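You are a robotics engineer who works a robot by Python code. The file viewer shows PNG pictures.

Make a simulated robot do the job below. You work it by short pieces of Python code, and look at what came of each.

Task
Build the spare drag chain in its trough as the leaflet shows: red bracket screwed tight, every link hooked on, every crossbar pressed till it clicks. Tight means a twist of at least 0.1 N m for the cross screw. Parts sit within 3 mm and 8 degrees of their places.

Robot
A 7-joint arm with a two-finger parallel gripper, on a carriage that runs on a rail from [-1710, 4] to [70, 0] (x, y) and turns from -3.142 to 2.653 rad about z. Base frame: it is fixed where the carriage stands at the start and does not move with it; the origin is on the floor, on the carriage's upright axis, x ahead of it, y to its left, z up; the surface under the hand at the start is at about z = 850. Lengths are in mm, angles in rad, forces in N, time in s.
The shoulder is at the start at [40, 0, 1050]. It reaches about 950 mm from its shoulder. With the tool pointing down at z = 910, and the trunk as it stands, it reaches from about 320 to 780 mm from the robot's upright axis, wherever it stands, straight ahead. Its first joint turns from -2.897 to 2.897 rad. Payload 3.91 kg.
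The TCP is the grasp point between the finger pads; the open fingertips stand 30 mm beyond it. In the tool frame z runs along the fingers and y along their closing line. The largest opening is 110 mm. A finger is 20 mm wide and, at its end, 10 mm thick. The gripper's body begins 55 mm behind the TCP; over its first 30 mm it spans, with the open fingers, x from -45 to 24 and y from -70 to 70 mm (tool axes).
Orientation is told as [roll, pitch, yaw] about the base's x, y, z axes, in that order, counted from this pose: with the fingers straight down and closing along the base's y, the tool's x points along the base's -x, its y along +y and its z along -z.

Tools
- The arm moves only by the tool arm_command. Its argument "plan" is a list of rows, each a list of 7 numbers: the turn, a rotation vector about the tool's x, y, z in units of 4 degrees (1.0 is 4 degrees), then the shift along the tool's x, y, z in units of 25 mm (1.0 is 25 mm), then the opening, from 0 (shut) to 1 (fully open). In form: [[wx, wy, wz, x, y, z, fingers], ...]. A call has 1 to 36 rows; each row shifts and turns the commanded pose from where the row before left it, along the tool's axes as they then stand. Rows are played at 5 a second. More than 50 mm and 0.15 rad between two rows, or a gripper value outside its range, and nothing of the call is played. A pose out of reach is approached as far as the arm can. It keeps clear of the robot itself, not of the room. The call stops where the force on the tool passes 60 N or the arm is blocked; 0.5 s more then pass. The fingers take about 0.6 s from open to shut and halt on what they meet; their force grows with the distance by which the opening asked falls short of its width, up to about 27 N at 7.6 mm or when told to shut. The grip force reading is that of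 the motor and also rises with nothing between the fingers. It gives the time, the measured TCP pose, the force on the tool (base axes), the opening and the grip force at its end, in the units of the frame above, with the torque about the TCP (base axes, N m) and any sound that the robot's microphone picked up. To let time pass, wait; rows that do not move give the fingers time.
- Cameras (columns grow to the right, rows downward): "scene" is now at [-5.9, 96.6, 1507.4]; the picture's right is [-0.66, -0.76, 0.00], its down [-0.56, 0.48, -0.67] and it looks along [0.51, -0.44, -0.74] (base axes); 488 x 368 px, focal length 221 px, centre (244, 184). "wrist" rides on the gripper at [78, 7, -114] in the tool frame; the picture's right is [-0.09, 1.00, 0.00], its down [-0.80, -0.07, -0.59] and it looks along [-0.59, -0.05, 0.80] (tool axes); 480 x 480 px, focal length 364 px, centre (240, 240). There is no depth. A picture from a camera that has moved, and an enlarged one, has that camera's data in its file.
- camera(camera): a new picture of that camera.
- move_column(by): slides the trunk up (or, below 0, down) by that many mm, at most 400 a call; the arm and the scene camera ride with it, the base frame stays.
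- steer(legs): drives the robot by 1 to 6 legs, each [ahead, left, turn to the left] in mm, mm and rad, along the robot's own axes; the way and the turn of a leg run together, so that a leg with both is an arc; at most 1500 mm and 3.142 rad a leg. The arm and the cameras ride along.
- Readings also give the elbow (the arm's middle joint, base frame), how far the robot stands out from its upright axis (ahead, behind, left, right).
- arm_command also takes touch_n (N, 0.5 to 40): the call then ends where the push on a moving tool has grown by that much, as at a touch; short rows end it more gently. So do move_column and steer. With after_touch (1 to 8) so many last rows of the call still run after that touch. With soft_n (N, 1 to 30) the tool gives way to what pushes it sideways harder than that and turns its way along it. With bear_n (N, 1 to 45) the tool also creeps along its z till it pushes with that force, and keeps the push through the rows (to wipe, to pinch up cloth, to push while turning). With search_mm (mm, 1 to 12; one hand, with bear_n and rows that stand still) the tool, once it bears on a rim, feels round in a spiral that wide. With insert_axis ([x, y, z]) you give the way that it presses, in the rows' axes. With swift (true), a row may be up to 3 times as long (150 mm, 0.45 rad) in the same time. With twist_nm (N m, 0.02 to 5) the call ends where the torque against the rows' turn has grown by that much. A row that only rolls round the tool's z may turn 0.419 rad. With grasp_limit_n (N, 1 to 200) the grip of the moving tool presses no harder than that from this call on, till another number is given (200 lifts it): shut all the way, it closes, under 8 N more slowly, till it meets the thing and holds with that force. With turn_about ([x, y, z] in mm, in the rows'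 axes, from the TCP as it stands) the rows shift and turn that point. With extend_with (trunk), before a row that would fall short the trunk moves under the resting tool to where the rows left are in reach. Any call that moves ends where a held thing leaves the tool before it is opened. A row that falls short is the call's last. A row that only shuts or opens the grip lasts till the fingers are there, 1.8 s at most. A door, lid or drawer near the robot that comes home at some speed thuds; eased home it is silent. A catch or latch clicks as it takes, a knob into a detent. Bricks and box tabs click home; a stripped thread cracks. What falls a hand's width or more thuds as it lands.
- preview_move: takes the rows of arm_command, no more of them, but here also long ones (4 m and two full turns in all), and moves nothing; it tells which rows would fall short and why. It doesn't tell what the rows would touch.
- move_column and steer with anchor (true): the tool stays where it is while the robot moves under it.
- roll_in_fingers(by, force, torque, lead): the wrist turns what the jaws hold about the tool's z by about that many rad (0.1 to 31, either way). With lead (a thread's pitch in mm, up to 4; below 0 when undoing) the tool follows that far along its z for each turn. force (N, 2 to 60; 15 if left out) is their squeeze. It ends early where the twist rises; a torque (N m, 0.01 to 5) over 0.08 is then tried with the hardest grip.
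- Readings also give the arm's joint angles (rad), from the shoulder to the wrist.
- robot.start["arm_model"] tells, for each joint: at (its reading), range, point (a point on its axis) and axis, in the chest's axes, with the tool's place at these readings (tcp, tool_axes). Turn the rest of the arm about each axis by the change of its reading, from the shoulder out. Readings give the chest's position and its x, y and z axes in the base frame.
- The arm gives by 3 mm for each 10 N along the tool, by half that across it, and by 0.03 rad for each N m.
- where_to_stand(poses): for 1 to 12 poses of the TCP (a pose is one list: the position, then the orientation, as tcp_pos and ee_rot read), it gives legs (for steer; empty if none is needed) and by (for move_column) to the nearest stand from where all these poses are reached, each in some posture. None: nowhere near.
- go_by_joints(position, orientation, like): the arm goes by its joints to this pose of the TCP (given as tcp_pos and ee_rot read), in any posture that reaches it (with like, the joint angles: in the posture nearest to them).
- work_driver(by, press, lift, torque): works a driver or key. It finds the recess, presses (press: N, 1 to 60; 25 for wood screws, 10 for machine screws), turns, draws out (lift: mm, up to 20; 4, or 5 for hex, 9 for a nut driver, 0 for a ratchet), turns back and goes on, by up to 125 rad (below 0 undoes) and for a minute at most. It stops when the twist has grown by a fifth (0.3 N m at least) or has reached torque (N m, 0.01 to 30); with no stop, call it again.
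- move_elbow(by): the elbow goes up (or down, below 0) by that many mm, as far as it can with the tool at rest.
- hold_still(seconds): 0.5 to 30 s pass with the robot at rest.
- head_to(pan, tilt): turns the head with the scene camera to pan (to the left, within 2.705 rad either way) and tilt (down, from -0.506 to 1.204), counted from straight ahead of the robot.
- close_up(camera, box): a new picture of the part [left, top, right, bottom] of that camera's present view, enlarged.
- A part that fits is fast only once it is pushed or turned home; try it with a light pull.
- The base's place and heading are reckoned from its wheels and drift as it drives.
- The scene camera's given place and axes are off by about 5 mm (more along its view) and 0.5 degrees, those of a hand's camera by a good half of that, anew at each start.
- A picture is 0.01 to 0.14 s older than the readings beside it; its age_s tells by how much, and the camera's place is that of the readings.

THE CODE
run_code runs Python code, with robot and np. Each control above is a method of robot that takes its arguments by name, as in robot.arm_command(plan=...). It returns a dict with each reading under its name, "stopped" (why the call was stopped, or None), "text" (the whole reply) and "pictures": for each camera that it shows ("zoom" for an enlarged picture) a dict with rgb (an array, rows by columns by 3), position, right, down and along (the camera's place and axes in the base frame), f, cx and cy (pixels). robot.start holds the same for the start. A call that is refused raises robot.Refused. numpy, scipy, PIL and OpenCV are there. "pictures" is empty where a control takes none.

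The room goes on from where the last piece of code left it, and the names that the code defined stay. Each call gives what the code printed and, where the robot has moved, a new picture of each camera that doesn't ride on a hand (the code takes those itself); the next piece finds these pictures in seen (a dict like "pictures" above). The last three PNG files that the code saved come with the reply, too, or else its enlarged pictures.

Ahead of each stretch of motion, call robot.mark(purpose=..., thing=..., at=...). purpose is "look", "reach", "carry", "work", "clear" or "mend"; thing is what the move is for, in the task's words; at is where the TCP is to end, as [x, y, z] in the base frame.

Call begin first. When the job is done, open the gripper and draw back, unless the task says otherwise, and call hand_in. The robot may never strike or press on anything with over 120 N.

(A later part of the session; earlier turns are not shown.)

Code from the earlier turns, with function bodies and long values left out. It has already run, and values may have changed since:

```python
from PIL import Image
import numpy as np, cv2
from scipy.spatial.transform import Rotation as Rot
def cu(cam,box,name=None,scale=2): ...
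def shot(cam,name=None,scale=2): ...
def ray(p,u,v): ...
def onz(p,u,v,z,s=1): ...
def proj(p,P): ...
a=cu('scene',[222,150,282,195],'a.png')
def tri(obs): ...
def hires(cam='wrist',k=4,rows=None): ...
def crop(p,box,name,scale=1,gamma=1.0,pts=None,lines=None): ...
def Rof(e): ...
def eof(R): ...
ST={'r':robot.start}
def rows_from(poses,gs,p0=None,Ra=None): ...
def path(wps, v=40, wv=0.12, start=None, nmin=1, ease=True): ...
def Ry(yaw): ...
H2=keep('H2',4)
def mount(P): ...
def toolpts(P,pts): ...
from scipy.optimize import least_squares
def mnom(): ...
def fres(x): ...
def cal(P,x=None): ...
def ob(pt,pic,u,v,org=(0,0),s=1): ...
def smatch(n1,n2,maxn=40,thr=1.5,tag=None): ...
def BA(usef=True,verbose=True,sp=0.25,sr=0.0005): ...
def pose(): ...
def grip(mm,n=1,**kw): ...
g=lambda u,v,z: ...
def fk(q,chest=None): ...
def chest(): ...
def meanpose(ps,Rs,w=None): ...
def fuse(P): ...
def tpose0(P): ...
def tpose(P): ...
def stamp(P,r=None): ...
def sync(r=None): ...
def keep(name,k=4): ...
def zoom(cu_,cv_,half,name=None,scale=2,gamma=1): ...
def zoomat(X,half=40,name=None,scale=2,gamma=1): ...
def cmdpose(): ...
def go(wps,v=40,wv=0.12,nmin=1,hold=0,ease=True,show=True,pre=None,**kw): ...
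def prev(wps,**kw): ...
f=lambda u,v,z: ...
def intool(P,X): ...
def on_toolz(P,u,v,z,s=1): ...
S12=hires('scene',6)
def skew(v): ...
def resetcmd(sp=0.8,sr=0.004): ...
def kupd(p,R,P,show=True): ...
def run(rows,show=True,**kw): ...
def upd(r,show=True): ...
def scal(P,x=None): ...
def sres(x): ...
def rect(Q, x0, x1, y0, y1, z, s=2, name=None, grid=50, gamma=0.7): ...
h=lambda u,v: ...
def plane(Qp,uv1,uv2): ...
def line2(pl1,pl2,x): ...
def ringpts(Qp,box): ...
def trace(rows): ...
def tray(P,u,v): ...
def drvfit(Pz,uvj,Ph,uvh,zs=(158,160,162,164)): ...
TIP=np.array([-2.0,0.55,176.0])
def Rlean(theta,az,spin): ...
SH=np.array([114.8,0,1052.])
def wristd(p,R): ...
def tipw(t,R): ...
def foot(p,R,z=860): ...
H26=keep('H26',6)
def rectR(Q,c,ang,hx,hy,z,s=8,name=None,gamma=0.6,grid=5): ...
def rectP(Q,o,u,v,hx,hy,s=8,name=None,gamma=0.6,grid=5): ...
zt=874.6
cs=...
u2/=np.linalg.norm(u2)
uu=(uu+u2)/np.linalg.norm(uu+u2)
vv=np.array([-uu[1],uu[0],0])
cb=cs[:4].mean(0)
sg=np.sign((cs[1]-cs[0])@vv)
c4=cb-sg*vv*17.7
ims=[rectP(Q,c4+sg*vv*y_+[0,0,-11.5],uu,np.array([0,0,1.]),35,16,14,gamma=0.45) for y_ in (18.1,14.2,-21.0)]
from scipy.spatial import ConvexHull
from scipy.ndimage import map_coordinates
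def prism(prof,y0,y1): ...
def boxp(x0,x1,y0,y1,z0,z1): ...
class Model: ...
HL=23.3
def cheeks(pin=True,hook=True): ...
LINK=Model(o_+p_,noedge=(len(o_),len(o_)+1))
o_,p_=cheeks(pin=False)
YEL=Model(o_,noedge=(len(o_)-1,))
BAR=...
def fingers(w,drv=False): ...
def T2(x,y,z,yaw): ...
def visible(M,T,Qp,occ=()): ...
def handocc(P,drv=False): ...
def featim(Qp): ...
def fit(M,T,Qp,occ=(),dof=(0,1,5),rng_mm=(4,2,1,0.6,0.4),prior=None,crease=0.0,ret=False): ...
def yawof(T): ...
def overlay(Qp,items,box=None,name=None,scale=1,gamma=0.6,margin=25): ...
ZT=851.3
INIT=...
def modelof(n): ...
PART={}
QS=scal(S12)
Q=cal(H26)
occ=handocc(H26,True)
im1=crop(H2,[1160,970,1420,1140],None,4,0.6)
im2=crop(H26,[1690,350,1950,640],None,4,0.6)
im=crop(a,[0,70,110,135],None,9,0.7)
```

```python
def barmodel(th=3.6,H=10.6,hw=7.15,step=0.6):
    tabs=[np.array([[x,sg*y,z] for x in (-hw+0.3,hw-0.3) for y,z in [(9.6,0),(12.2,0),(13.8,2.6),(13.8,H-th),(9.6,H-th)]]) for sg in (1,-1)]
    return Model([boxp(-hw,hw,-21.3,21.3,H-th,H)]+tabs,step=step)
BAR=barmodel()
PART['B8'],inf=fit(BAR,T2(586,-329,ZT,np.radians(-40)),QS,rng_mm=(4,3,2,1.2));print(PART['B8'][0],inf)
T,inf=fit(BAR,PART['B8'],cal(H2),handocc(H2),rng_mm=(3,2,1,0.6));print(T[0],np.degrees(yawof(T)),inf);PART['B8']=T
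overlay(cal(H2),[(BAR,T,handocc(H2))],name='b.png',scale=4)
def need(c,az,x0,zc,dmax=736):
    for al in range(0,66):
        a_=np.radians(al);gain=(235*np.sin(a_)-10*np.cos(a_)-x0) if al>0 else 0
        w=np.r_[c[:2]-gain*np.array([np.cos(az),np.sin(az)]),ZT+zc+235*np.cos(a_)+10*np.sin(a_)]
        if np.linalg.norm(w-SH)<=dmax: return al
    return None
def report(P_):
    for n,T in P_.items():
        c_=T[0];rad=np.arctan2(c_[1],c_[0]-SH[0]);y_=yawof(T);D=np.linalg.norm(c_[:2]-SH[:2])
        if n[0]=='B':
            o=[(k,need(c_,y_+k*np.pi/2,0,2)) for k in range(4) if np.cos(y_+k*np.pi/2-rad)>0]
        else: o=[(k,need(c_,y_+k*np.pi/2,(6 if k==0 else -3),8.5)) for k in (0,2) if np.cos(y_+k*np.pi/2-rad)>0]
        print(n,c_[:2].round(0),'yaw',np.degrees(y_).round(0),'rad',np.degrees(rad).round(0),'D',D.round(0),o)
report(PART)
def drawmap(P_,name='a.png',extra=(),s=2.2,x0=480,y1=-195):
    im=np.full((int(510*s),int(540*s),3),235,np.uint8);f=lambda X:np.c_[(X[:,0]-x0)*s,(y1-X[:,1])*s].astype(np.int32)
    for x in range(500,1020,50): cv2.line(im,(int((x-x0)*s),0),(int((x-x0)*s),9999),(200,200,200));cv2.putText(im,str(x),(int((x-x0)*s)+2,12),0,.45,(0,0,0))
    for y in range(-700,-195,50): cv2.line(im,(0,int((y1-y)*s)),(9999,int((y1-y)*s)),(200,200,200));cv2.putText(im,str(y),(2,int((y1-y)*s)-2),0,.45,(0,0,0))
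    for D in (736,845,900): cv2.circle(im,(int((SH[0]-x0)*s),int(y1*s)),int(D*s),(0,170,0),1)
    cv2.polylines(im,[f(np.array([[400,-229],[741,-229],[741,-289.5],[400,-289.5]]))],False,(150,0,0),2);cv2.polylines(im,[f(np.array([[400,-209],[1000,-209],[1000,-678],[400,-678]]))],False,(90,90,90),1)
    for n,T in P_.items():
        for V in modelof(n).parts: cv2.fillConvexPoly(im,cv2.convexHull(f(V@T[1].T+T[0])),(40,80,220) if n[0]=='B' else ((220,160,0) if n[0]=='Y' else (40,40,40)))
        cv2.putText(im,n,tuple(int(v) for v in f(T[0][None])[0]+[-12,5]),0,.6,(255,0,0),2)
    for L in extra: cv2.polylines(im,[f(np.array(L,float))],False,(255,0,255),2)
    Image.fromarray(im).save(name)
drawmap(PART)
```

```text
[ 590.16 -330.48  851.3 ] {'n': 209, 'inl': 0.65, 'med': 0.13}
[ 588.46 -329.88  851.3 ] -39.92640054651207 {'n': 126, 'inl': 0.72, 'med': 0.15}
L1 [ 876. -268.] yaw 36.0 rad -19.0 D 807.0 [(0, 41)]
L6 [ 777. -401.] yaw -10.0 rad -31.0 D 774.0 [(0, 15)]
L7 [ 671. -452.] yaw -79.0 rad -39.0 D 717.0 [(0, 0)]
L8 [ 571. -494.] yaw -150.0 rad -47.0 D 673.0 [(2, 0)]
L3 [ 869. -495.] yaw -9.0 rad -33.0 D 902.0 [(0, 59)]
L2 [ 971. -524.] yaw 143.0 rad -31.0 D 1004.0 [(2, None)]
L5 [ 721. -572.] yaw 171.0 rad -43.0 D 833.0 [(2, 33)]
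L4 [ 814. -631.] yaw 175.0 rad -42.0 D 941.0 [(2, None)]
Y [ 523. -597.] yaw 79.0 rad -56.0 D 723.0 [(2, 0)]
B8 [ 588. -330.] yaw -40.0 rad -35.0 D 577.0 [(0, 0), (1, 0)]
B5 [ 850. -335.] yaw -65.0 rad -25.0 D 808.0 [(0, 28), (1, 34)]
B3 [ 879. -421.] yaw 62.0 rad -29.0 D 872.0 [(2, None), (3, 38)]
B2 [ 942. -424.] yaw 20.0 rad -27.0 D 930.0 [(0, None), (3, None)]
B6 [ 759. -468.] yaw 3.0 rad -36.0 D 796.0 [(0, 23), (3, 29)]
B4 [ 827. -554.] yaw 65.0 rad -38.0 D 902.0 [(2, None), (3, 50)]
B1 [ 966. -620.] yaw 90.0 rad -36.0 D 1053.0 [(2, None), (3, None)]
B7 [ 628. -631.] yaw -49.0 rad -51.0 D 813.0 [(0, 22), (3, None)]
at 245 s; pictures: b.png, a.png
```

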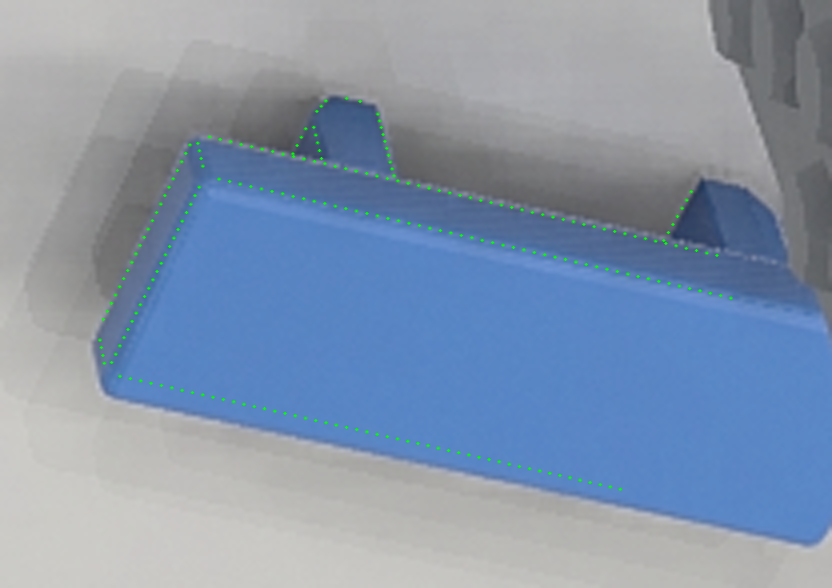

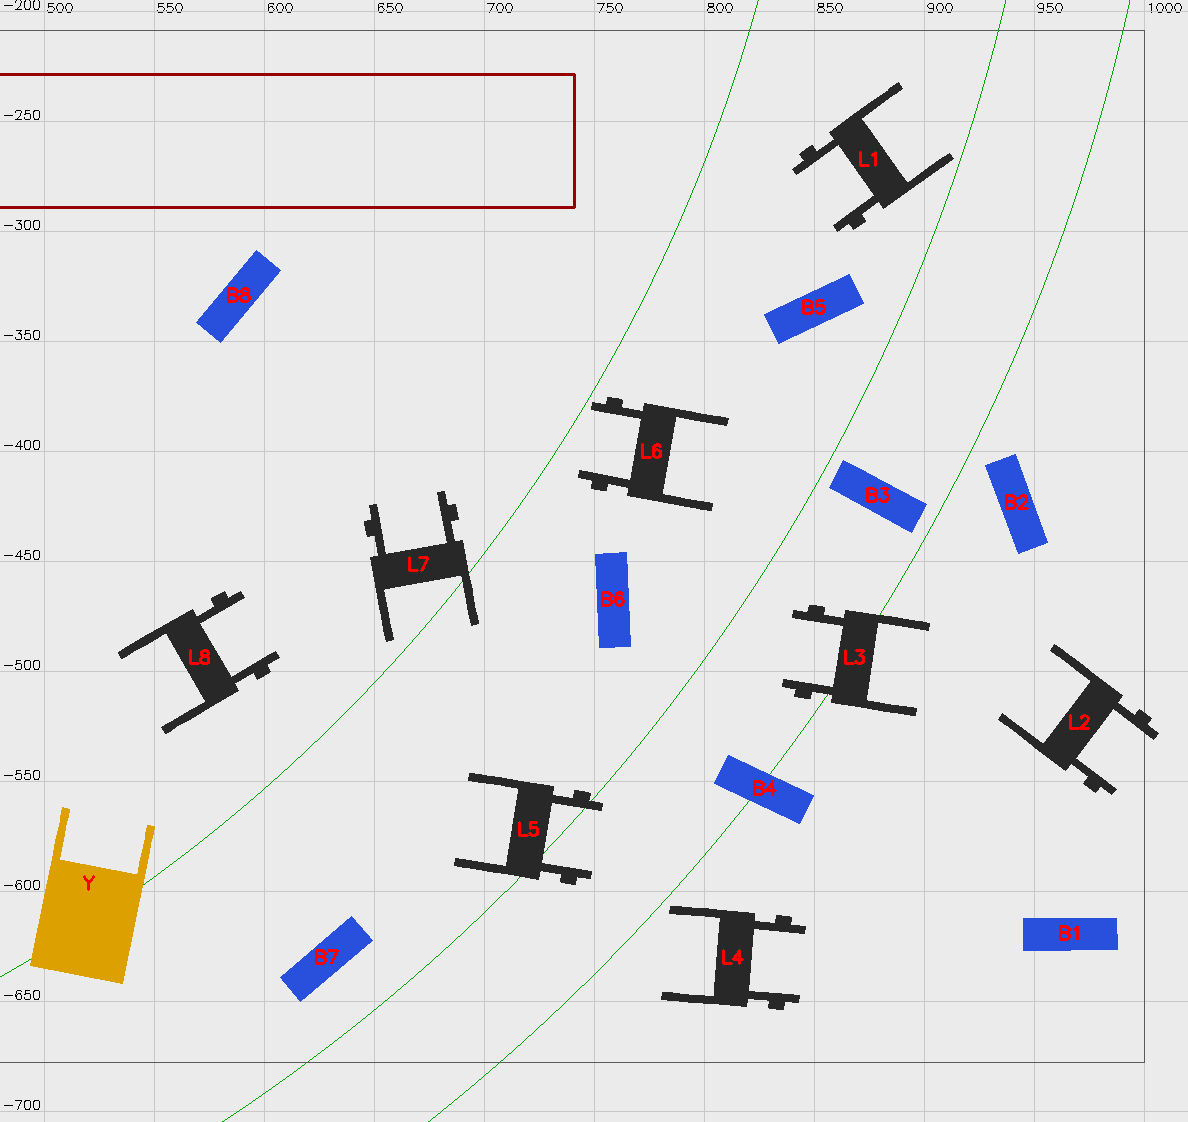

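```python
BAR=barmodel(4.2,11.9,7.1)
def lp(n,x,y,z): return PART[n][0]+PART[n][1]@np.array([x,y,z],float)
def look(n,drv=False,name=None,rng_mm=(4,2,1,0.6,0.4),half=None,dof=(0,1,5),T0=None,others=(),scale=1.6,crease=0.0,prior=None,store=True):
    T=T0 or PART[n];M=modelof(n);Qc=cal(ST['cam']);uv=proj(Qc,M.P@T[1].T+T[0]);c_=(uv.min(0)+uv.max(0))/2
    h=half or max(40,(uv.max(0)-uv.min(0)).max()/2+8+rng_mm[0]*2);h=min(h,240)
    P=zoom(float(np.clip(c_[0],h,480-h)),float(np.clip(c_[1],h,480-h)),float(h));Qp=cal(P)
    occ=handocc(P,drv)+[(modelof(k),PART[k],1.0) for k in others]
    T1,inf=fit(M,T,Qp,occ,dof=dof,rng_mm=rng_mm,crease=crease,prior=prior)
    print(' ',n,T1[0],np.degrees(yawof(T1)).round(1),inf,'moved',(T1[0]-T[0]).round(1),np.degrees(Rot.from_matrix(T1[1]@T[1].T).as_rotvec()).round(1))
    if store: PART[n]=T1
    ST['look']=(P,Qp)
    return overlay(Qp,[(M,T1,occ)],[0,0,480,480],name,scale)
Rr=Rlean(np.radians(32),np.radians(-28),2.5)
t1=lp('L3',17,0,7);print(t1,wristd(*tipw(lp('L3',17,0,0),Rr)))
robot.mark(purpose='reach',thing='link',at=[float(v) for v in tipw(t1,Rr)[0]])
r=go([tipw(t1+[2,-1,35],Rr),tipw(t1,Rr)],v=20)
look('L3',True,'a.png');
```

```text
[ 885.59 -497.14  858.3 ] 727.6063100283259
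t 246.4 p [ 804.19 -452.85 1008.4 ] e [0.354, 0.44, -2.907] F [0.4, 0.3, -0.2] T [0.05, 0.0, -0.02] w 31.3 gf 26.8 
  q [0.445, 1.134, -0.539, 0.606, 0.656, 0.941, 2.182] STOP: None []
  meas-cmd [-0.78 -0.43  0.17] [ 3.4  -0.41  2.89]
  L3 [ 868.14 -494.25  851.3 ] -9.2 {'n': 244, 'inl': 0.99, 'med': 0.1} moved [-0.6  0.3  0. ] [ 0.   0.  -0.4]
at 246 s; pictures: scene, a.png
```

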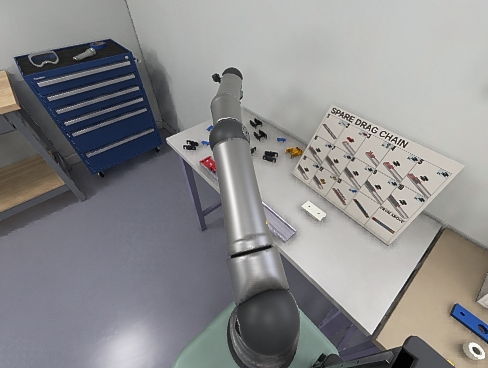

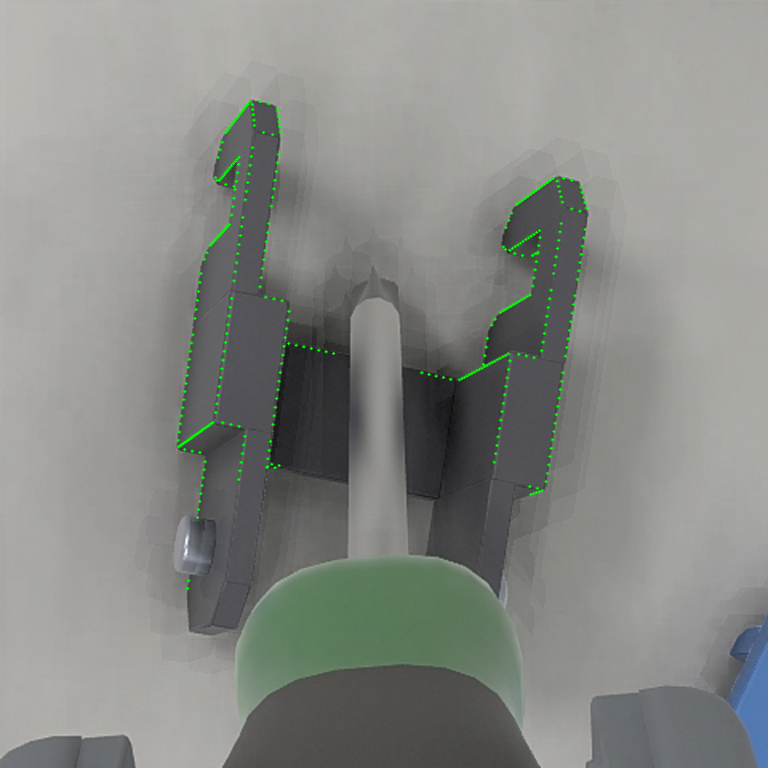

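```python
p,R=cmdpose()
r=go([(p+[0,0,-11],R)],v=1.2,ease=False,touch_n=1.5)
p,R=pose();print('tip',p+R@TIP,'cmd tip',cmdpose()[0]+cmdpose()[1]@TIP)
look('L3',True,'a.png');
```

```text
t 247.8 p [ 804.59 -453.37 1006.44] e [0.356, 0.442, -2.905] F [0.1, 0.6, 0.0] T [-0.01, -0.07, 0.04] w 31.3 gf 25.8 
  q [0.445, 1.134, -0.536, 0.614, 0.658, 0.93, 2.176] STOP: stopped in row 5: the force on the tool changed by as much as was asked; the commanded pos []
  meas-cmd [-0.03 -0.8   0.  ] [ 1.98 -3.21  3.07]
tip [ 885.85 -497.36  856.63] cmd tip [ 885.45 -497.23  856.51]
  L3 [ 869.21 -494.35  851.3 ] -9.2 {'n': 246, 'inl': 0.97, 'med': 0.13} moved [ 1.1 -0.1  0. ] [ 0.  0. -0.]
at 248 s; pictures: scene, a.png
```

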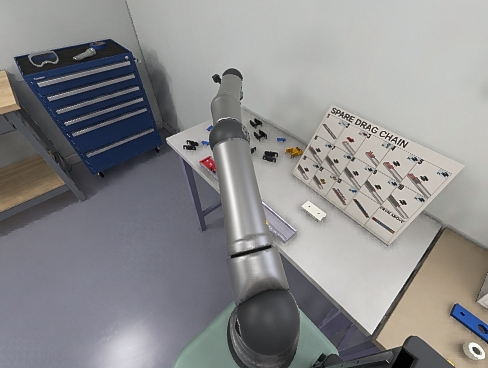

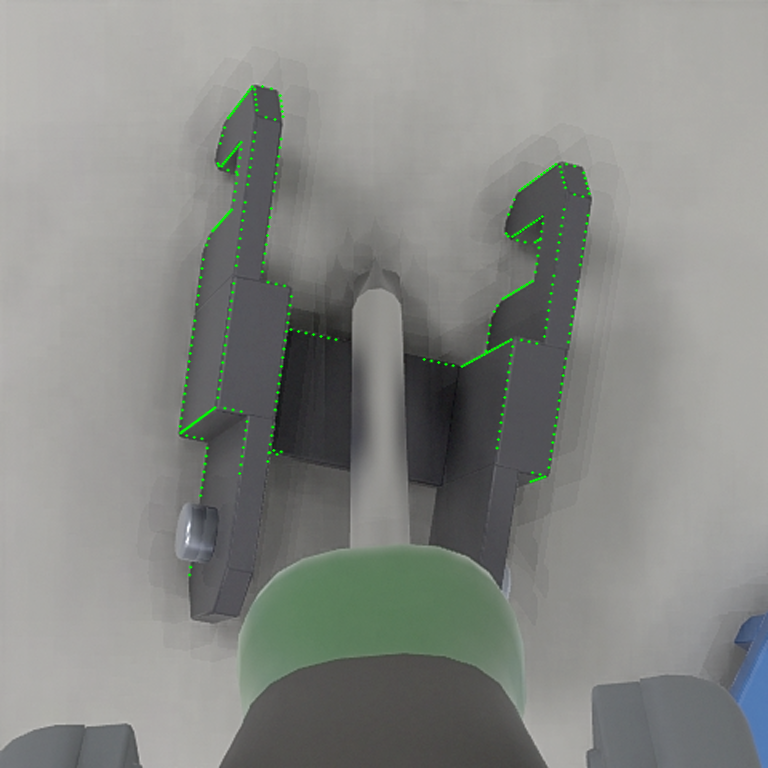

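```python
TIP=np.array([-3.0,0.5,179.7])
def tipnow(cmd=True):
    p,R=cmdpose() if cmd else pose(); return p+R@TIP
print(tipnow())
robot.mark(purpose='work',thing='link',at=[770,-447,1005])
t1=lp('L3',12,0,0.4);t2=lp('L3',-16,0,0.4)
r=go([tipw(t1,Rr),tipw(t2,Rr)],v=6,ease=False)
print(tipnow(False))
T=PART['L3'];T0=(T[0]+T[1]@[-23,0,0],T[1])
look('L3',True,'a.png',T0=T0,rng_mm=(6,4,2,1,0.6));
```

```text
[ 886.3  -498.3   852.93]
t 249.5 p [ 772.69 -443.93 1005.19] e [0.362, 0.439, -2.91] F [0.7, -0.1, 1.4] T [-0.03, -0.19, 0.05] w 31.3 gf 26.4 
  q [0.391, 0.99, -0.517, 0.918, 0.67, 0.799, 2.068] STOP: None []
  meas-cmd [ 0.75  2.06 -0.02] [-3.21 -1.53 -3.78]
[ 854.23 -490.54  851.95]
  L3 [ 841.02 -489.31  851.3 ] -7.4 {'n': 262, 'inl': 0.98, 'med': 0.1} moved [-5.5  1.4  0. ] [0.  0.  1.8]
at 249 s; pictures: scene, a.png
```

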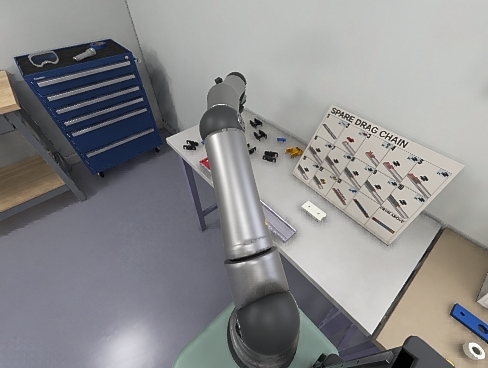

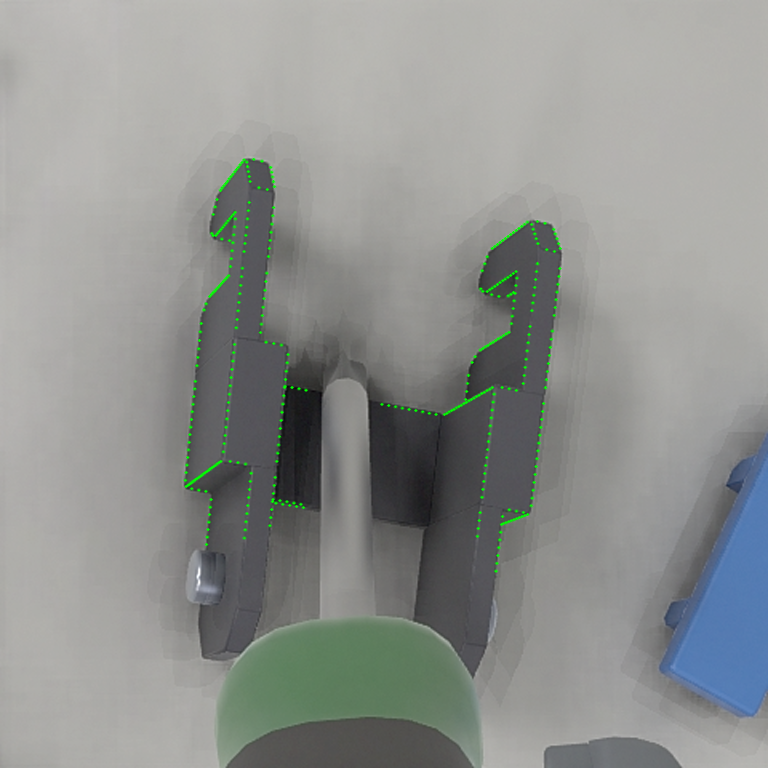

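```python
t1=lp('L3',13.8,-3,1.1)
Tf=T2(792,-478.5,ZT,np.radians(-12)); t2=Tf[0]+Tf[1]@[13.3,-3,1.1]
r=go([tipw(t1,Rr),tipw(t1+(t2-t1)*0.06,Rr),tipw(t2,Rr)],v=7,ease=False)
print(tipnow(False))
look('L3',True,'a.png',T0=Tf,rng_mm=(7,4,2,1,0.6),half=85);
```

```text
t 251.5 p [ 723.9  -436.79 1006.2 ] e [0.359, 0.436, -2.911] F [-0.2, -0.2, 1.0] T [-0.08, -0.14, 0.02] w 31.3 gf 25.8 
  q [0.382, 0.843, -0.483, 1.192, 0.689, 0.689, 1.939] STOP: None []
  meas-cmd [0.99 1.6  0.29] [-1.81  1.75 -3.58]
[ 804.94 -483.16  852.63]
  L3 [ 792.24 -479.92  851.3 ] -9.4 {'n': 266, 'inl': 0.99, 'med': 0.1} moved [ 0.2 -1.4  0. ] [0.  0.  2.6]
at 252 s; pictures: scene, a.png
```

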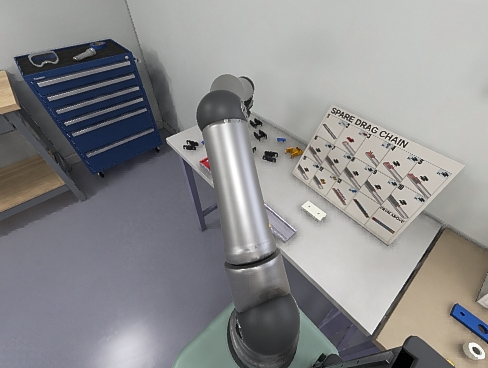

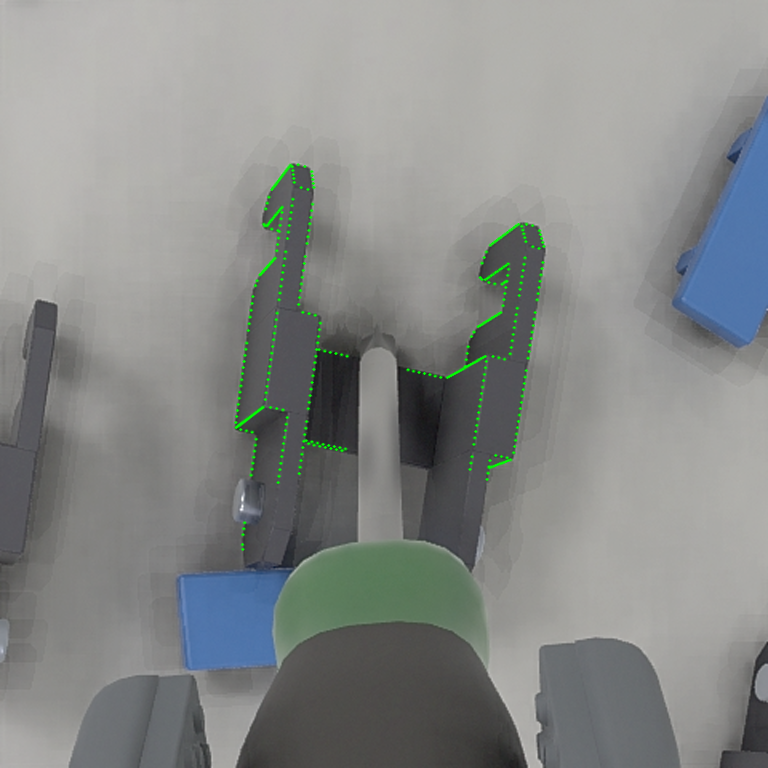

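```python
def pushsim(T,rc,way,rho=27.,com=(-1.5,0)):
    # sticking point push: rc contact in the part's frame, way = list of world displacements
    yaw=yawof(T);c_=T[0][:2]+T[1][:2,:2]@com;rb=np.array(rc,float)-com
    for d in way:
        d=np.array(d,float);n=int(np.linalg.norm(d))+1
        for _ in range(n):
            Rm=np.array([[np.cos(yaw),-np.sin(yaw)],[np.sin(yaw),np.cos(yaw)]]);r_=Rm@rb;v=d/n
            w=(r_[0]*v[1]-r_[1]*v[0])/(rho**2+r_@r_);c_=c_+v-w*np.array([-r_[1],r_[0]]);yaw+=w
    Rm=np.array([[np.cos(yaw),-np.sin(yaw)],[np.sin(yaw),np.cos(yaw)]]);o=c_-Rm@com
    return T2(o[0],o[1],ZT,yaw)
for y_ in (-1,-2,-3,-4,-5):
    T=pushsim(PART['L2'],(-7.7,y_),[(-106,33)]);print(y_,T[0],np.degrees(yawof(T)))
def azv(R): v=R[:2,2];return np.r_[v/np.linalg.norm(v),0]
R2=Rlean(np.radians(50),np.radians(-31),2.5)
t1=lp('L2',-7.7,-3,0)+azv(R2)*12;print(t1,wristd(*tipw(t1,R2)))
robot.mark(purpose='reach',thing='link',at=[float(v) for v in tipw(t1,R2)[0]])
t0=tipnow()
r=go([tipw(t0+[3,-0.5,1],Rr),tipw(t0+[6,-1,38],Rr),tipw(t1+[-15,6,42],R2),tipw(t1+[0,0,8],R2)],v=25)
print(tipnow(False))
look('L2',True,'a.png');
```

```text
-1 [ 866.53 -489.    851.3 ] 127.31937355872337
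-2 [ 865.44 -490.25  851.3 ] 139.58402672649908
-3 [ 864.99 -492.03  851.3 ] 152.47745763295032
-4 [ 865.34 -494.05  851.3 ] 165.35449452593642
-5 [ 866.49 -496.01  851.3 ] 177.58303395938626
[ 989.49 -532.11  851.3 ] 732.0603813781531
t 254.2 p [ 873.71 -460.33  976.31] e [0.615, 0.659, -2.826] F [-0.2, 0.7, -1.8] T [0.02, 0.02, -0.01] w 31.3 gf 26.5 
  q [0.412, 1.265, -0.539, 0.543, 0.731, 0.55, 2.229] STOP: None []
  meas-cmd [-0.08 -0.31 -0.11] [ 3.08  2.7  -0.5 ]
[ 989.06 -532.11  858.65]
  L2 [ 970.91 -523.52  851.3 ] 142.7 {'n': 210, 'inl': 0.99, 'med': 0.07} moved [-0.4  0.1  0. ] [ 0.  0. -0.]
at 254 s; pictures: scene, a.png
```

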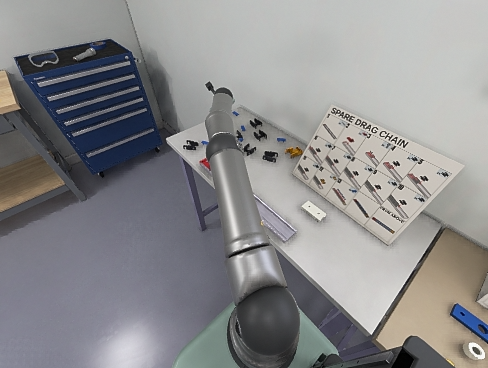

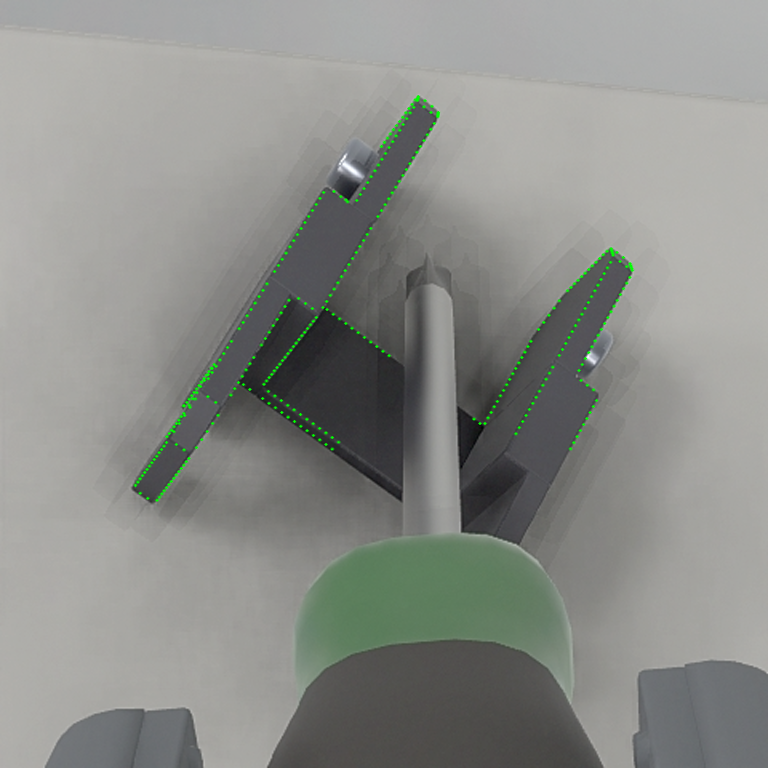

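```python
robot.mark(purpose='work',thing='link',at=[763,-425,972])
c0=lp('L2',-7.7,-2.8,0)+azv(R2)*7; c0[2]=854.2
d=np.array([-53,16.5,0])
r=go([tipw(c0+azv(R2)*3,R2),tipw(c0,R2),tipw(c0+d,R2)],v=7,ease=False)
print(tipnow(False))
look('L2',True,'a.png',T0=pushsim(PART['L2'],(-7.7,-2.8),[d[:2]]),rng_mm=(7,4,2,1,0.6),half=70)
print(PART['L2'][1].T@(tipnow(False)-PART['L2'][0]))
```

```text
t 256.5 p [ 816.93 -441.25  971.76] e [0.615, 0.659, -2.825] F [-0.2, -0.7, -0.9] T [0.03, 0.04, -0.01] w 31.3 gf 26.3 
  q [0.408, 0.993, -0.321, 1.075, 0.803, 0.29, 1.897] STOP: None []
  meas-cmd [ 0.9  -0.28  0.44] [ 2.78  2.78 -0.39]
[ 932.28 -513.05  854.12]
  L2 [ 923.31 -503.85  851.3 ] 134.7 {'n': 135, 'inl': 0.63, 'med': 0.27} moved [5.5 3.5 0. ] [  0.    0.  -10.7]
[-12.85   0.11   2.82]
at 257 s; pictures: scene, a.png
```

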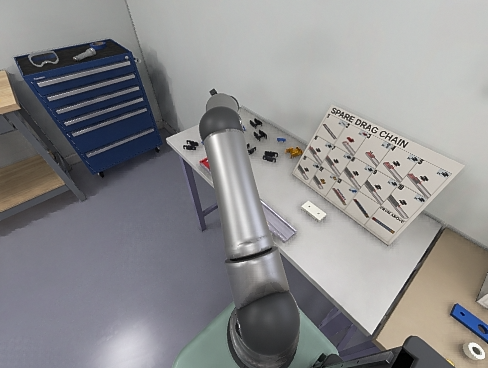

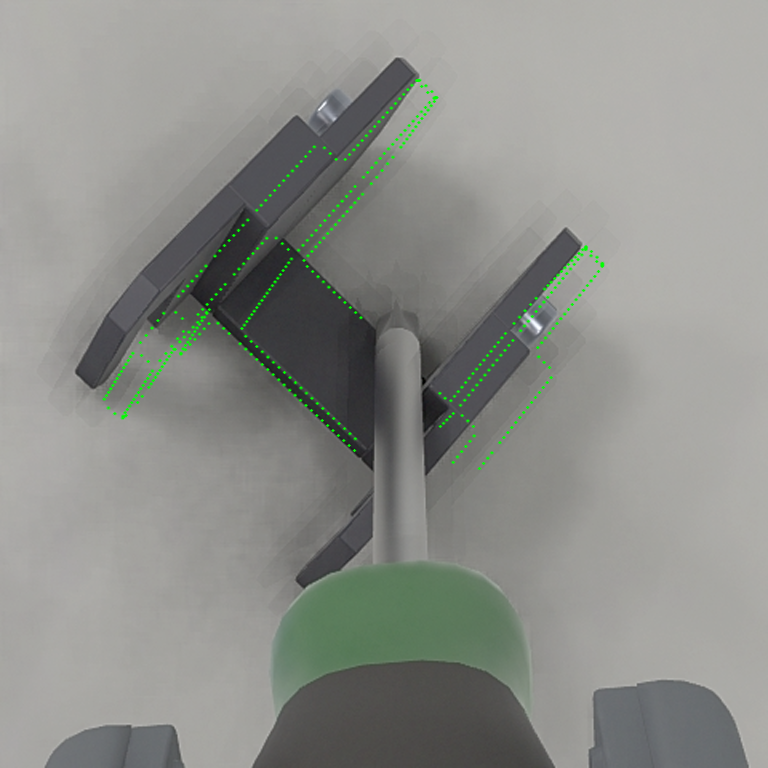

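```python
def coarse(M,T,Qp,occ,dxy=8,dang=20,step=1.5,astep=3):
    L=featim(Qp);Ls=np.stack([cv2.GaussianBlur(l,(0,0),2.5) for l in L]);gx=np.stack([cv2.Sobel(l,cv2.CV_32F,1,0) for l in Ls]).mean(0);gy=np.stack([cv2.Sobel(l,cv2.CV_32F,0,1) for l in Ls]).mean(0)
    best=[]
    for da in np.arange(-dang,dang+.1,astep):
        R=Rot.from_euler('z',np.radians(da)).as_matrix()@T[1];ok,sil=visible(M,(T[0],R),Qp,occ);ok&=sil
        X=M.P[ok][::2]@R.T+T[0];tg=proj(Qp,X+M.T[ok][::2]@R.T*.2)-proj(Qp,X);ln=np.linalg.norm(tg,axis=1);nr=np.c_[-tg[:,1],tg[:,0]]/ln.mean()
        g=np.arange(-dxy,dxy+.1,step);D=np.array([[x,y,0] for x in g for y in g])
        uv=(proj(Qp,X[None]+D[:,None])).astype(int).clip(0,[gx.shape[1]-1,gx.shape[0]-1])
        sc=np.minimum(np.abs(gx[uv[...,1],uv[...,0]]*nr[:,0]+gy[uv[...,1],uv[...,0]]*nr[:,1]),1.2).mean(1)
        k=sc.argmax();best.append((sc[k],T[0]+D[k],R))
    b_=max(best,key=lambda x:x[0]);return b_[1],b_[2]
def look(n,drv=False,name=None,rng_mm=(2,1,0.6,0.4),half=None,dof=(0,1,5),T0=None,others=(),scale=1.5,crease=0.0,prior=None,store=True,dxy=5,dang=9):
    T=T0 or PART[n];M=modelof(n);Qc=cal(ST['cam']);uv=proj(Qc,M.P@T[1].T+T[0]);c_=(uv.min(0)+uv.max(0))/2
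    h=half or max(40,(uv.max(0)-uv.min(0)).max()/2+8+dxy*2);h=min(h,240)
    P=zoom(float(np.clip(c_[0],h,480-h)),float(np.clip(c_[1],h,480-h)),float(h));Qp=cal(P)
    occ=handocc(P,drv)+[(modelof(k),PART[k],1.0) for k in others]
    Tc=coarse(M,T,Qp,occ,dxy,dang) if dxy else T
    T1,inf=fit(M,Tc,Qp,occ,dof=dof,rng_mm=rng_mm,crease=crease,prior=prior)
    print(' ',n,T1[0],np.degrees(yawof(T1)).round(1),inf,'moved',(T1[0]-T[0]).round(1),np.degrees(Rot.from_matrix(T1[1]@T[1].T).as_rotvec()).round(1))
    if store: PART[n]=T1
    ST['look']=(P,Qp)
    return overlay(Qp,[(M,T1,occ)],[0,0,480,480],name,scale)
look('L2',True,'a.png',dxy=8,dang=21)
print(PART['L2'][1].T@(tipnow(False)-PART['L2'][0]))
```

```text
L2 [ 926.49 -500.76  851.3 ] 133.3 {'n': 223, 'inl': 1.0, 'med': 0.1} moved [3.2 3.1 0. ] [ 0.   0.  -1.5]
[-12.92   4.21   2.82]
at 257 s; pictures: a.png
```

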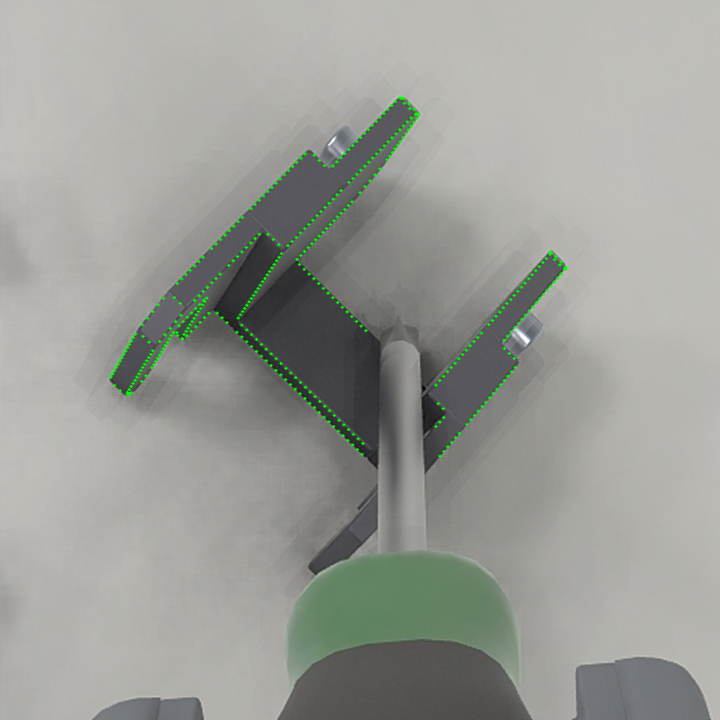

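```python
def steerplan(T,rc,L,beta,heading=0.0,rho=27.,com=(-1.5,0)):
    # push along the part's own heading (+beta), returns contact path and final pose
    pts=[T[0][:2]+T[1][:2,:2]@rc]
    for i in range(int(L/2)):
        h=yawof(T)+heading+beta;d=2*np.array([np.cos(h),np.sin(h)]);T=pushsim(T,rc,[d],rho,com);pts.append(pts[-1]+d)
    return np.array(pts),T
for y_,b_ in [(-6,10),(-7,12),(-8,12),(-6,0)]:
    pts_,T=steerplan(PART['L2'],np.array([-7.7,y_]),66,np.radians(b_));print(y_,b_,T[0],np.degrees(yawof(T)))
pts_,Tf=steerplan(PART['L2'],np.array([-7.7,-7]),66,np.radians(12))
off=azv(R2)*5.6
W=[tipw(np.r_[pts_[0]-3*PART['L2'][1][:2,0],854.3]+off,R2)]+[tipw(np.r_[q,854.2]+off,R2) for q in pts_[[0,8,16,24,33]]]
t0=tipnow();W=[tipw(t0-2.5*PART['L2'][1][:,0],R2)]+W
r=go(W,v=7,ease=False)
look('L2',True,'a.png',T0=Tf,dxy=8,dang=21,half=100)
print(PART['L2'][1].T@(tipnow(False)-PART['L2'][0]))
```

```text
-6 10 [ 867.56 -476.24  851.3 ] 156.1328278329378
-7 12 [ 866.58 -480.66  851.3 ] 159.15078094580542
-8 12 [ 866.67 -483.74  851.3 ] 163.15668825000418
-6 0 [ 872.13 -469.96  851.3 ] 161.63664964536923
t 259.5 p [ 765.34 -407.7   971.24] e [0.619, 0.659, -2.824] F [-0.5, -0.7, 0.0] T [0.02, 0.05, -0.04] w 31.3 gf 26.4 
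  q [0.511, 0.806, -0.084, 1.408, 0.82, 0.082, 1.71] STOP: None []
  meas-cmd [-0.03 -0.04 -0.08] [ 0.02  1.34 -1.02]
  L2 [ 870.78 -474.65  851.3 ] 139.9 {'n': 105, 'inl': 0.76, 'med': 0.18} moved [4.2 6.  0. ] [  0.    0.  -19.2]
[-11.06  -2.44   2.66]
at 260 s; pictures: scene, a.png
```

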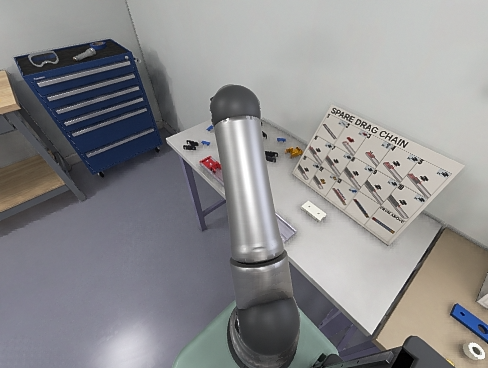

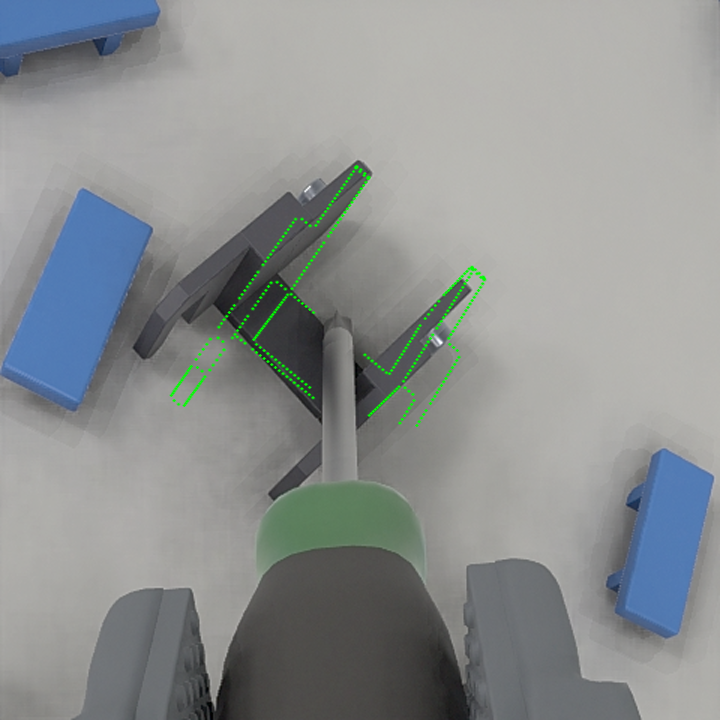

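```python
look('L2',True,'a.png',T0=T2(873,-468,ZT,np.radians(128)),dxy=8,dang=12,half=100)
print(PART['L2'][1].T@(tipnow(False)-PART['L2'][0]))
look('B3',True,None);look('B4',True,None)
report(PART);drawmap(PART,'b.png',s=1.6)
```

```text
L2 [ 873.9  -469.44  851.3 ] 128.8 {'n': 234, 'inl': 1.0, 'med': 0.11} moved [ 0.9 -1.4  0. ] [0.  0.  0.8]
[-12.49   1.15   2.66]
  B3 [ 876.74 -420.88  851.3 ] 61.7 {'n': 117, 'inl': 1.0, 'med': 0.06} moved [-2.3 -0.4  0. ] [ 0.   0.  -0.1]
  B4 [ 826.63 -550.63  851.3 ] 57.0 {'n': 131, 'inl': 0.85, 'med': 0.2} moved [-0.7  3.3  0. ] [ 0.   0.  -7.5]
L1 [ 876. -268.] yaw 36.0 rad -19.0 D 807.0 [(0, 41)]
L6 [ 777. -401.] yaw -10.0 rad -31.0 D 774.0 [(0, 15)]
L7 [ 671. -452.] yaw -79.0 rad -39.0 D 717.0 [(0, 0)]
L8 [ 571. -494.] yaw -150.0 rad -47.0 D 673.0 [(2, 0)]
L3 [ 792. -480.] yaw -9.0 rad -35.0 D 830.0 [(0, 32)]
L2 [ 874. -469.] yaw 129.0 rad -32.0 D 893.0 [(2, 48)]
L5 [ 721. -572.] yaw 171.0 rad -43.0 D 833.0 [(2, 33)]
L4 [ 814. -631.] yaw 175.0 rad -42.0 D 941.0 [(2, None)]
Y [ 523. -597.] yaw 79.0 rad -56.0 D 723.0 [(2, 0)]
B8 [ 588. -330.] yaw -40.0 rad -35.0 D 577.0 [(0, 0), (1, 0)]
B5 [ 850. -335.] yaw -65.0 rad -25.0 D 808.0 [(0, 28), (1, 34)]
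B3 [ 877. -421.] yaw 62.0 rad -29.0 D 870.0 [(2, None), (3, 38)]
B2 [ 942. -424.] yaw 20.0 rad -27.0 D 930.0 [(0, None), (3, None)]
B6 [ 759. -468.] yaw 3.0 rad -36.0 D 796.0 [(0, 23), (3, 29)]
B4 [ 827. -551.] yaw 57.0 rad -38.0 D 900.0 [(2, None), (3, 48)]
B1 [ 966. -620.] yaw 90.0 rad -36.0 D 1053.0 [(2, None), (3, None)]
B7 [ 628. -631.] yaw -49.0 rad -51.0 D 813.0 [(0, 22), (3, None)]
at 260 s; pictures: a.png, b.png
```

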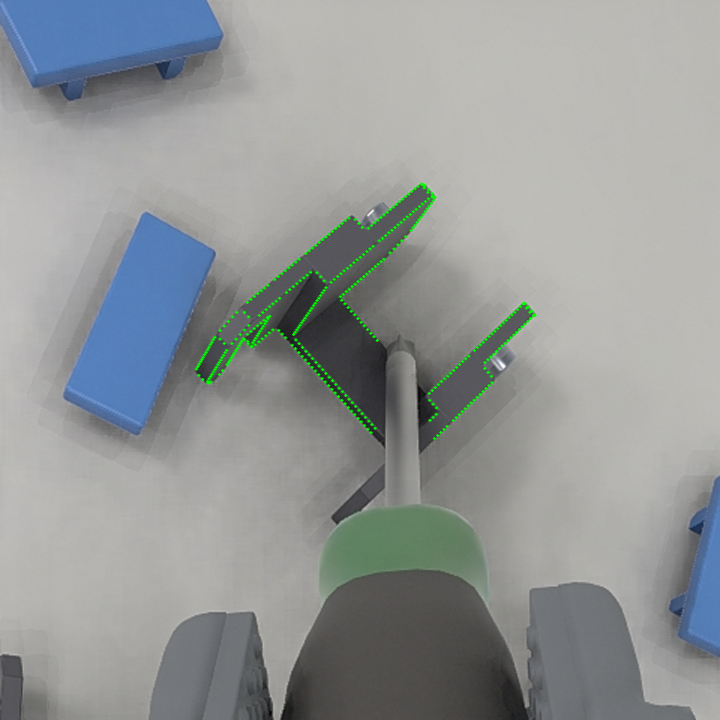

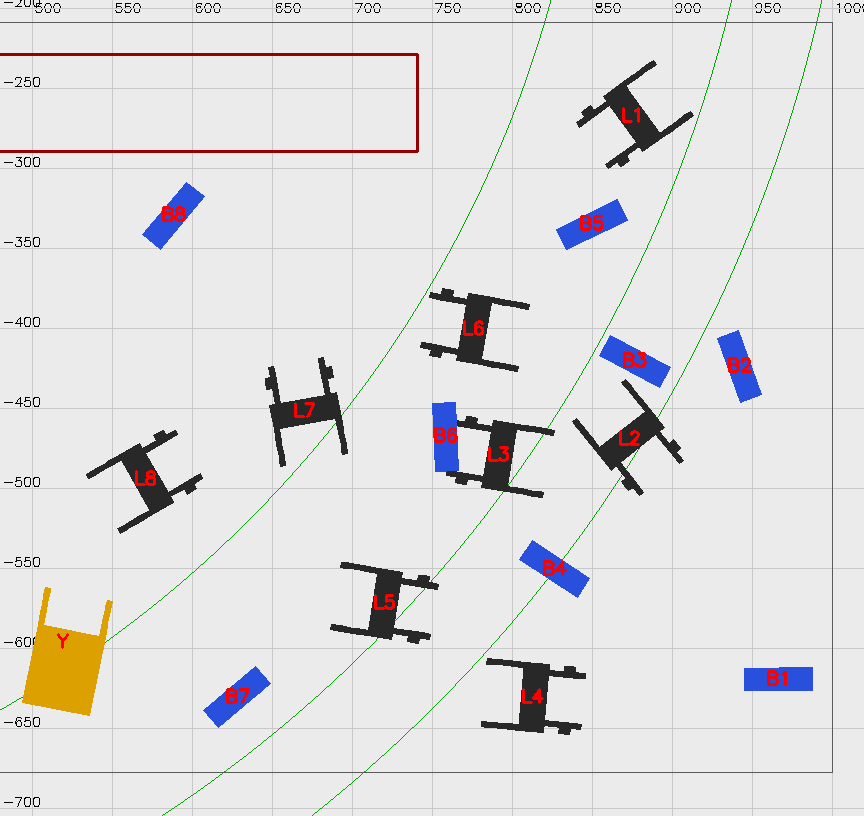

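```python
PART['B4']=T2(826.5,-554,ZT,np.radians(64.5));PART['B3']=T2(877.3,-420.8,ZT,np.radians(61.8))
def rakeR(A,dmax=726,thmin=28):
    az=np.arctan2(A[1],A[0]-SH[0])
    for thd in np.arange(thmin,66,0.25):
        R=Rlean(np.radians(thd),az,2.5)
        if wristd(*tipw(A+R[:,2]*9,R))<=dmax: break
    return R
def shankpose(Cp,n,zc,over=9.0,R=None,dmax=726):
    # pose whose shank touches the top edge at Cp (face normal n); the tip sticks out by 'over' or skims the table
    A0=np.r_[Cp[:2],ZT+zc]; R=rakeR(A0,dmax) if R is None else R; s=R[:,2]
    ip=np.arctan2(-s[2],s[:2]@n); A=A0+3*np.r_[n*np.sin(ip),np.cos(ip)]
    zmin=ZT+0.9+3*np.linalg.norm(s[:2]); L=min(over,(A[2]-zmin)/-s[2])
    return tipw(A+s*L,R)
def uv_(a): return np.array([np.cos(a),np.sin(a)])
def wrap(a): return (a+np.pi)%(2*np.pi)-np.pi
RK={}
def rakestep(n,hoff,d,zc,goal,L,emax,g,frac=0.7,hdes=None,first=False,dmax=726,name='a.png'):
    T=PART[n];c_=T[0][:2].copy();h=yawof(T)+hoff
    hd=np.arctan2(*(np.array(goal)-c_)[::-1]) if hdes is None else hdes
    err=wrap(hd-h); e=float(np.clip(-frac*err/(g*L),-emax,emax))
    cp=lambda c_,h,back=0:c_-(d+back)*uv_(h)+e*uv_(h+np.pi/2)
    W=[]
    if first:
        p_,R_=shankpose(cp(c_,h,5),-uv_(h),zc,dmax=dmax); W+=[(p_+[0,0,30],R_),(p_,R_)]
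        return W
    W.append(shankpose(cp(c_,h,0.8),-uv_(h),zc,dmax=dmax));h0=h;c0=c_.copy()
    for k in range(3):
        for _ in range(5): c_=c_+uv_(h)*L/15;h-=g*e*L/15
        W.append(shankpose(cp(c_,h),-uv_(h),zc,dmax=dmax))
    r=go(W,v=8,ease=False,show=False)
    Tp=T2(*c_,ZT,h-hoff); look(n,True,name,T0=Tp,dxy=7,dang=24)
    T1=PART[n];dh=wrap(yawof(T1)+hoff-h0);ds=np.linalg.norm(T1[0][:2]-c0)
    print('   e %.1f dh pred %.1f got %.1f ds %.1f g %.4f F'%(e,np.degrees(h-h0),np.degrees(dh),ds,-dh/(e*ds) if abs(e)>1.5 else np.nan),r['ft_force'],r['stopped'],'q',r['joint angles'][3:6])
    return dh,e,ds
robot.mark(purpose='reach',thing='crossbar',at=[860,-400,1000])
t0=tipnow();p,R=cmdpose()
W=rakestep('B2',np.pi,7.1,11.9,(897,-388),14,14,0.004,first=True)
r=go([tipw(t0-3*PART['L2'][1][:,0]+[0,0,1],R),tipw(t0-5*PART['L2'][1][:,0]+[0,0,40],R)]+W,v=22)
look('B2',True,'a.png');print(tipnow(False))
```

```text
t 262.2 p [ 868.2  -381.14  999.52] e [0.441, 0.521, -2.855] F [0.4, -0.1, -0.7] T [0.04, 0.05, 0.02] w 31.3 gf 27.1 
  q [0.297, 1.148, -0.567, 0.654, 0.661, 0.768, 2.272] STOP: None []
  meas-cmd [-1.13  0.68 -0.89] [-1.8  -6.3  -0.83]
  B2 [ 944.79 -421.4   851.3 ] 20.1 {'n': 88, 'inl': 0.98, 'med': 0.05} moved [2.7 2.6 0. ] [0. 0. 0.]
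[ 965.05 -433.12  857.32]
at 262 s; pictures: scene, a.png
```

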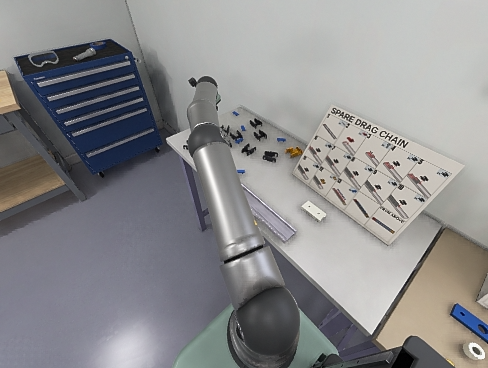

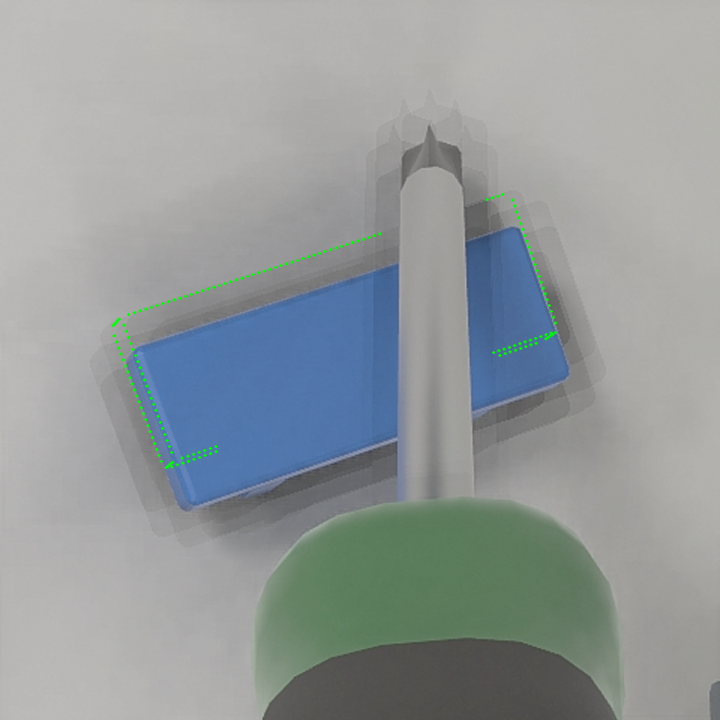

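```python
def fingers(w,drv=False):
    ps=[]
    for sg in (1,-1):
        ps.append(np.array([[x,sg*(w/2+y),z] for x in (-10.2,10.2) for y,z in [(0.3,30.2),(9,30.2),(13,10),(0.3,10)]]))
        ps.append(np.array([[x,sg*(w/2+y),z] for x in (-11,11) for y,z in [(0.3,10),(17,10),(22,-55),(0.3,-55)]]))
    ps.append(boxp(-45,25,-75,75,-100,-53))
    if drv:
        circ=lambda c,r,z:[[c+r*np.cos(t),0.3+r*np.sin(t),z] for t in np.arange(12)*np.pi/6]
        ps.append(np.array(circ(-11,18.5,-24)+circ(-9,18,35)+circ(-8,15.5,72)+circ(-7.5,11,81)));ps.append(np.array(circ(-7.5,3.8,78)+circ(-3,3.8,180)))
    m=Model.__new__(Model);m.planes=[ConvexHull(V).equations for V in ps];return m
FEAT={'k':'all'}
def featim(Qp):
    k=FEAT['k']
    if 'L'+k not in Qp:
        L=np.stack([cv2.GaussianBlur(np.log(Qp['rgb'][...,c_].astype(np.float32)+12),(0,0),0.8) for c_ in range(3)])
        if k=='blue':
            I=[cv2.GaussianBlur(Qp['rgb'][...,c_].astype(np.float32),(0,0),0.8) for c_ in range(3)]
            f_=np.clip((I[2]-I[0])/(I[2]+I[0]+20)*3,-0.2,1.0);L=np.stack([f_,f_,f_])*0.8
        Qp['L'+k]=L
    return Qp['L'+k]
_look=look
def look(n,*a_,**k_):
    FEAT['k']='blue' if n[0]=='B' else 'all'
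    try: return _look(n,*a_,**k_)
    finally: FEAT['k']='all'
look('B2',True,'b.png',T0=T2(942.1,-424,ZT,np.radians(20)))
robot.mark(purpose='work',thing='crossbar',at=[815,-345,1010])
res=rakestep('B2',np.pi,7.1,11.9,(897,-388),14,14,0.004)
```

```text
B2 [ 940.69 -422.82  851.3 ] 19.9 {'n': 112, 'inl': 0.97, 'med': 0.09} moved [-1.4  1.2  0. ] [ 0.   0.  -0.1]
  B2 [ 924.47 -422.56  851.3 ] -21.5 {'n': 119, 'inl': 1.0, 'med': 0.04} moved [-2.5  0.5  0. ] [ 0.   0.  -0.5]
   e 12.8 dh pred -40.9 got -41.4 ds 16.2 g 0.0035 F [0.5, -0.5, -0.1] None q [0.616, 0.642, 0.881]
at 263 s; pictures: scene, b.png, a.png
```

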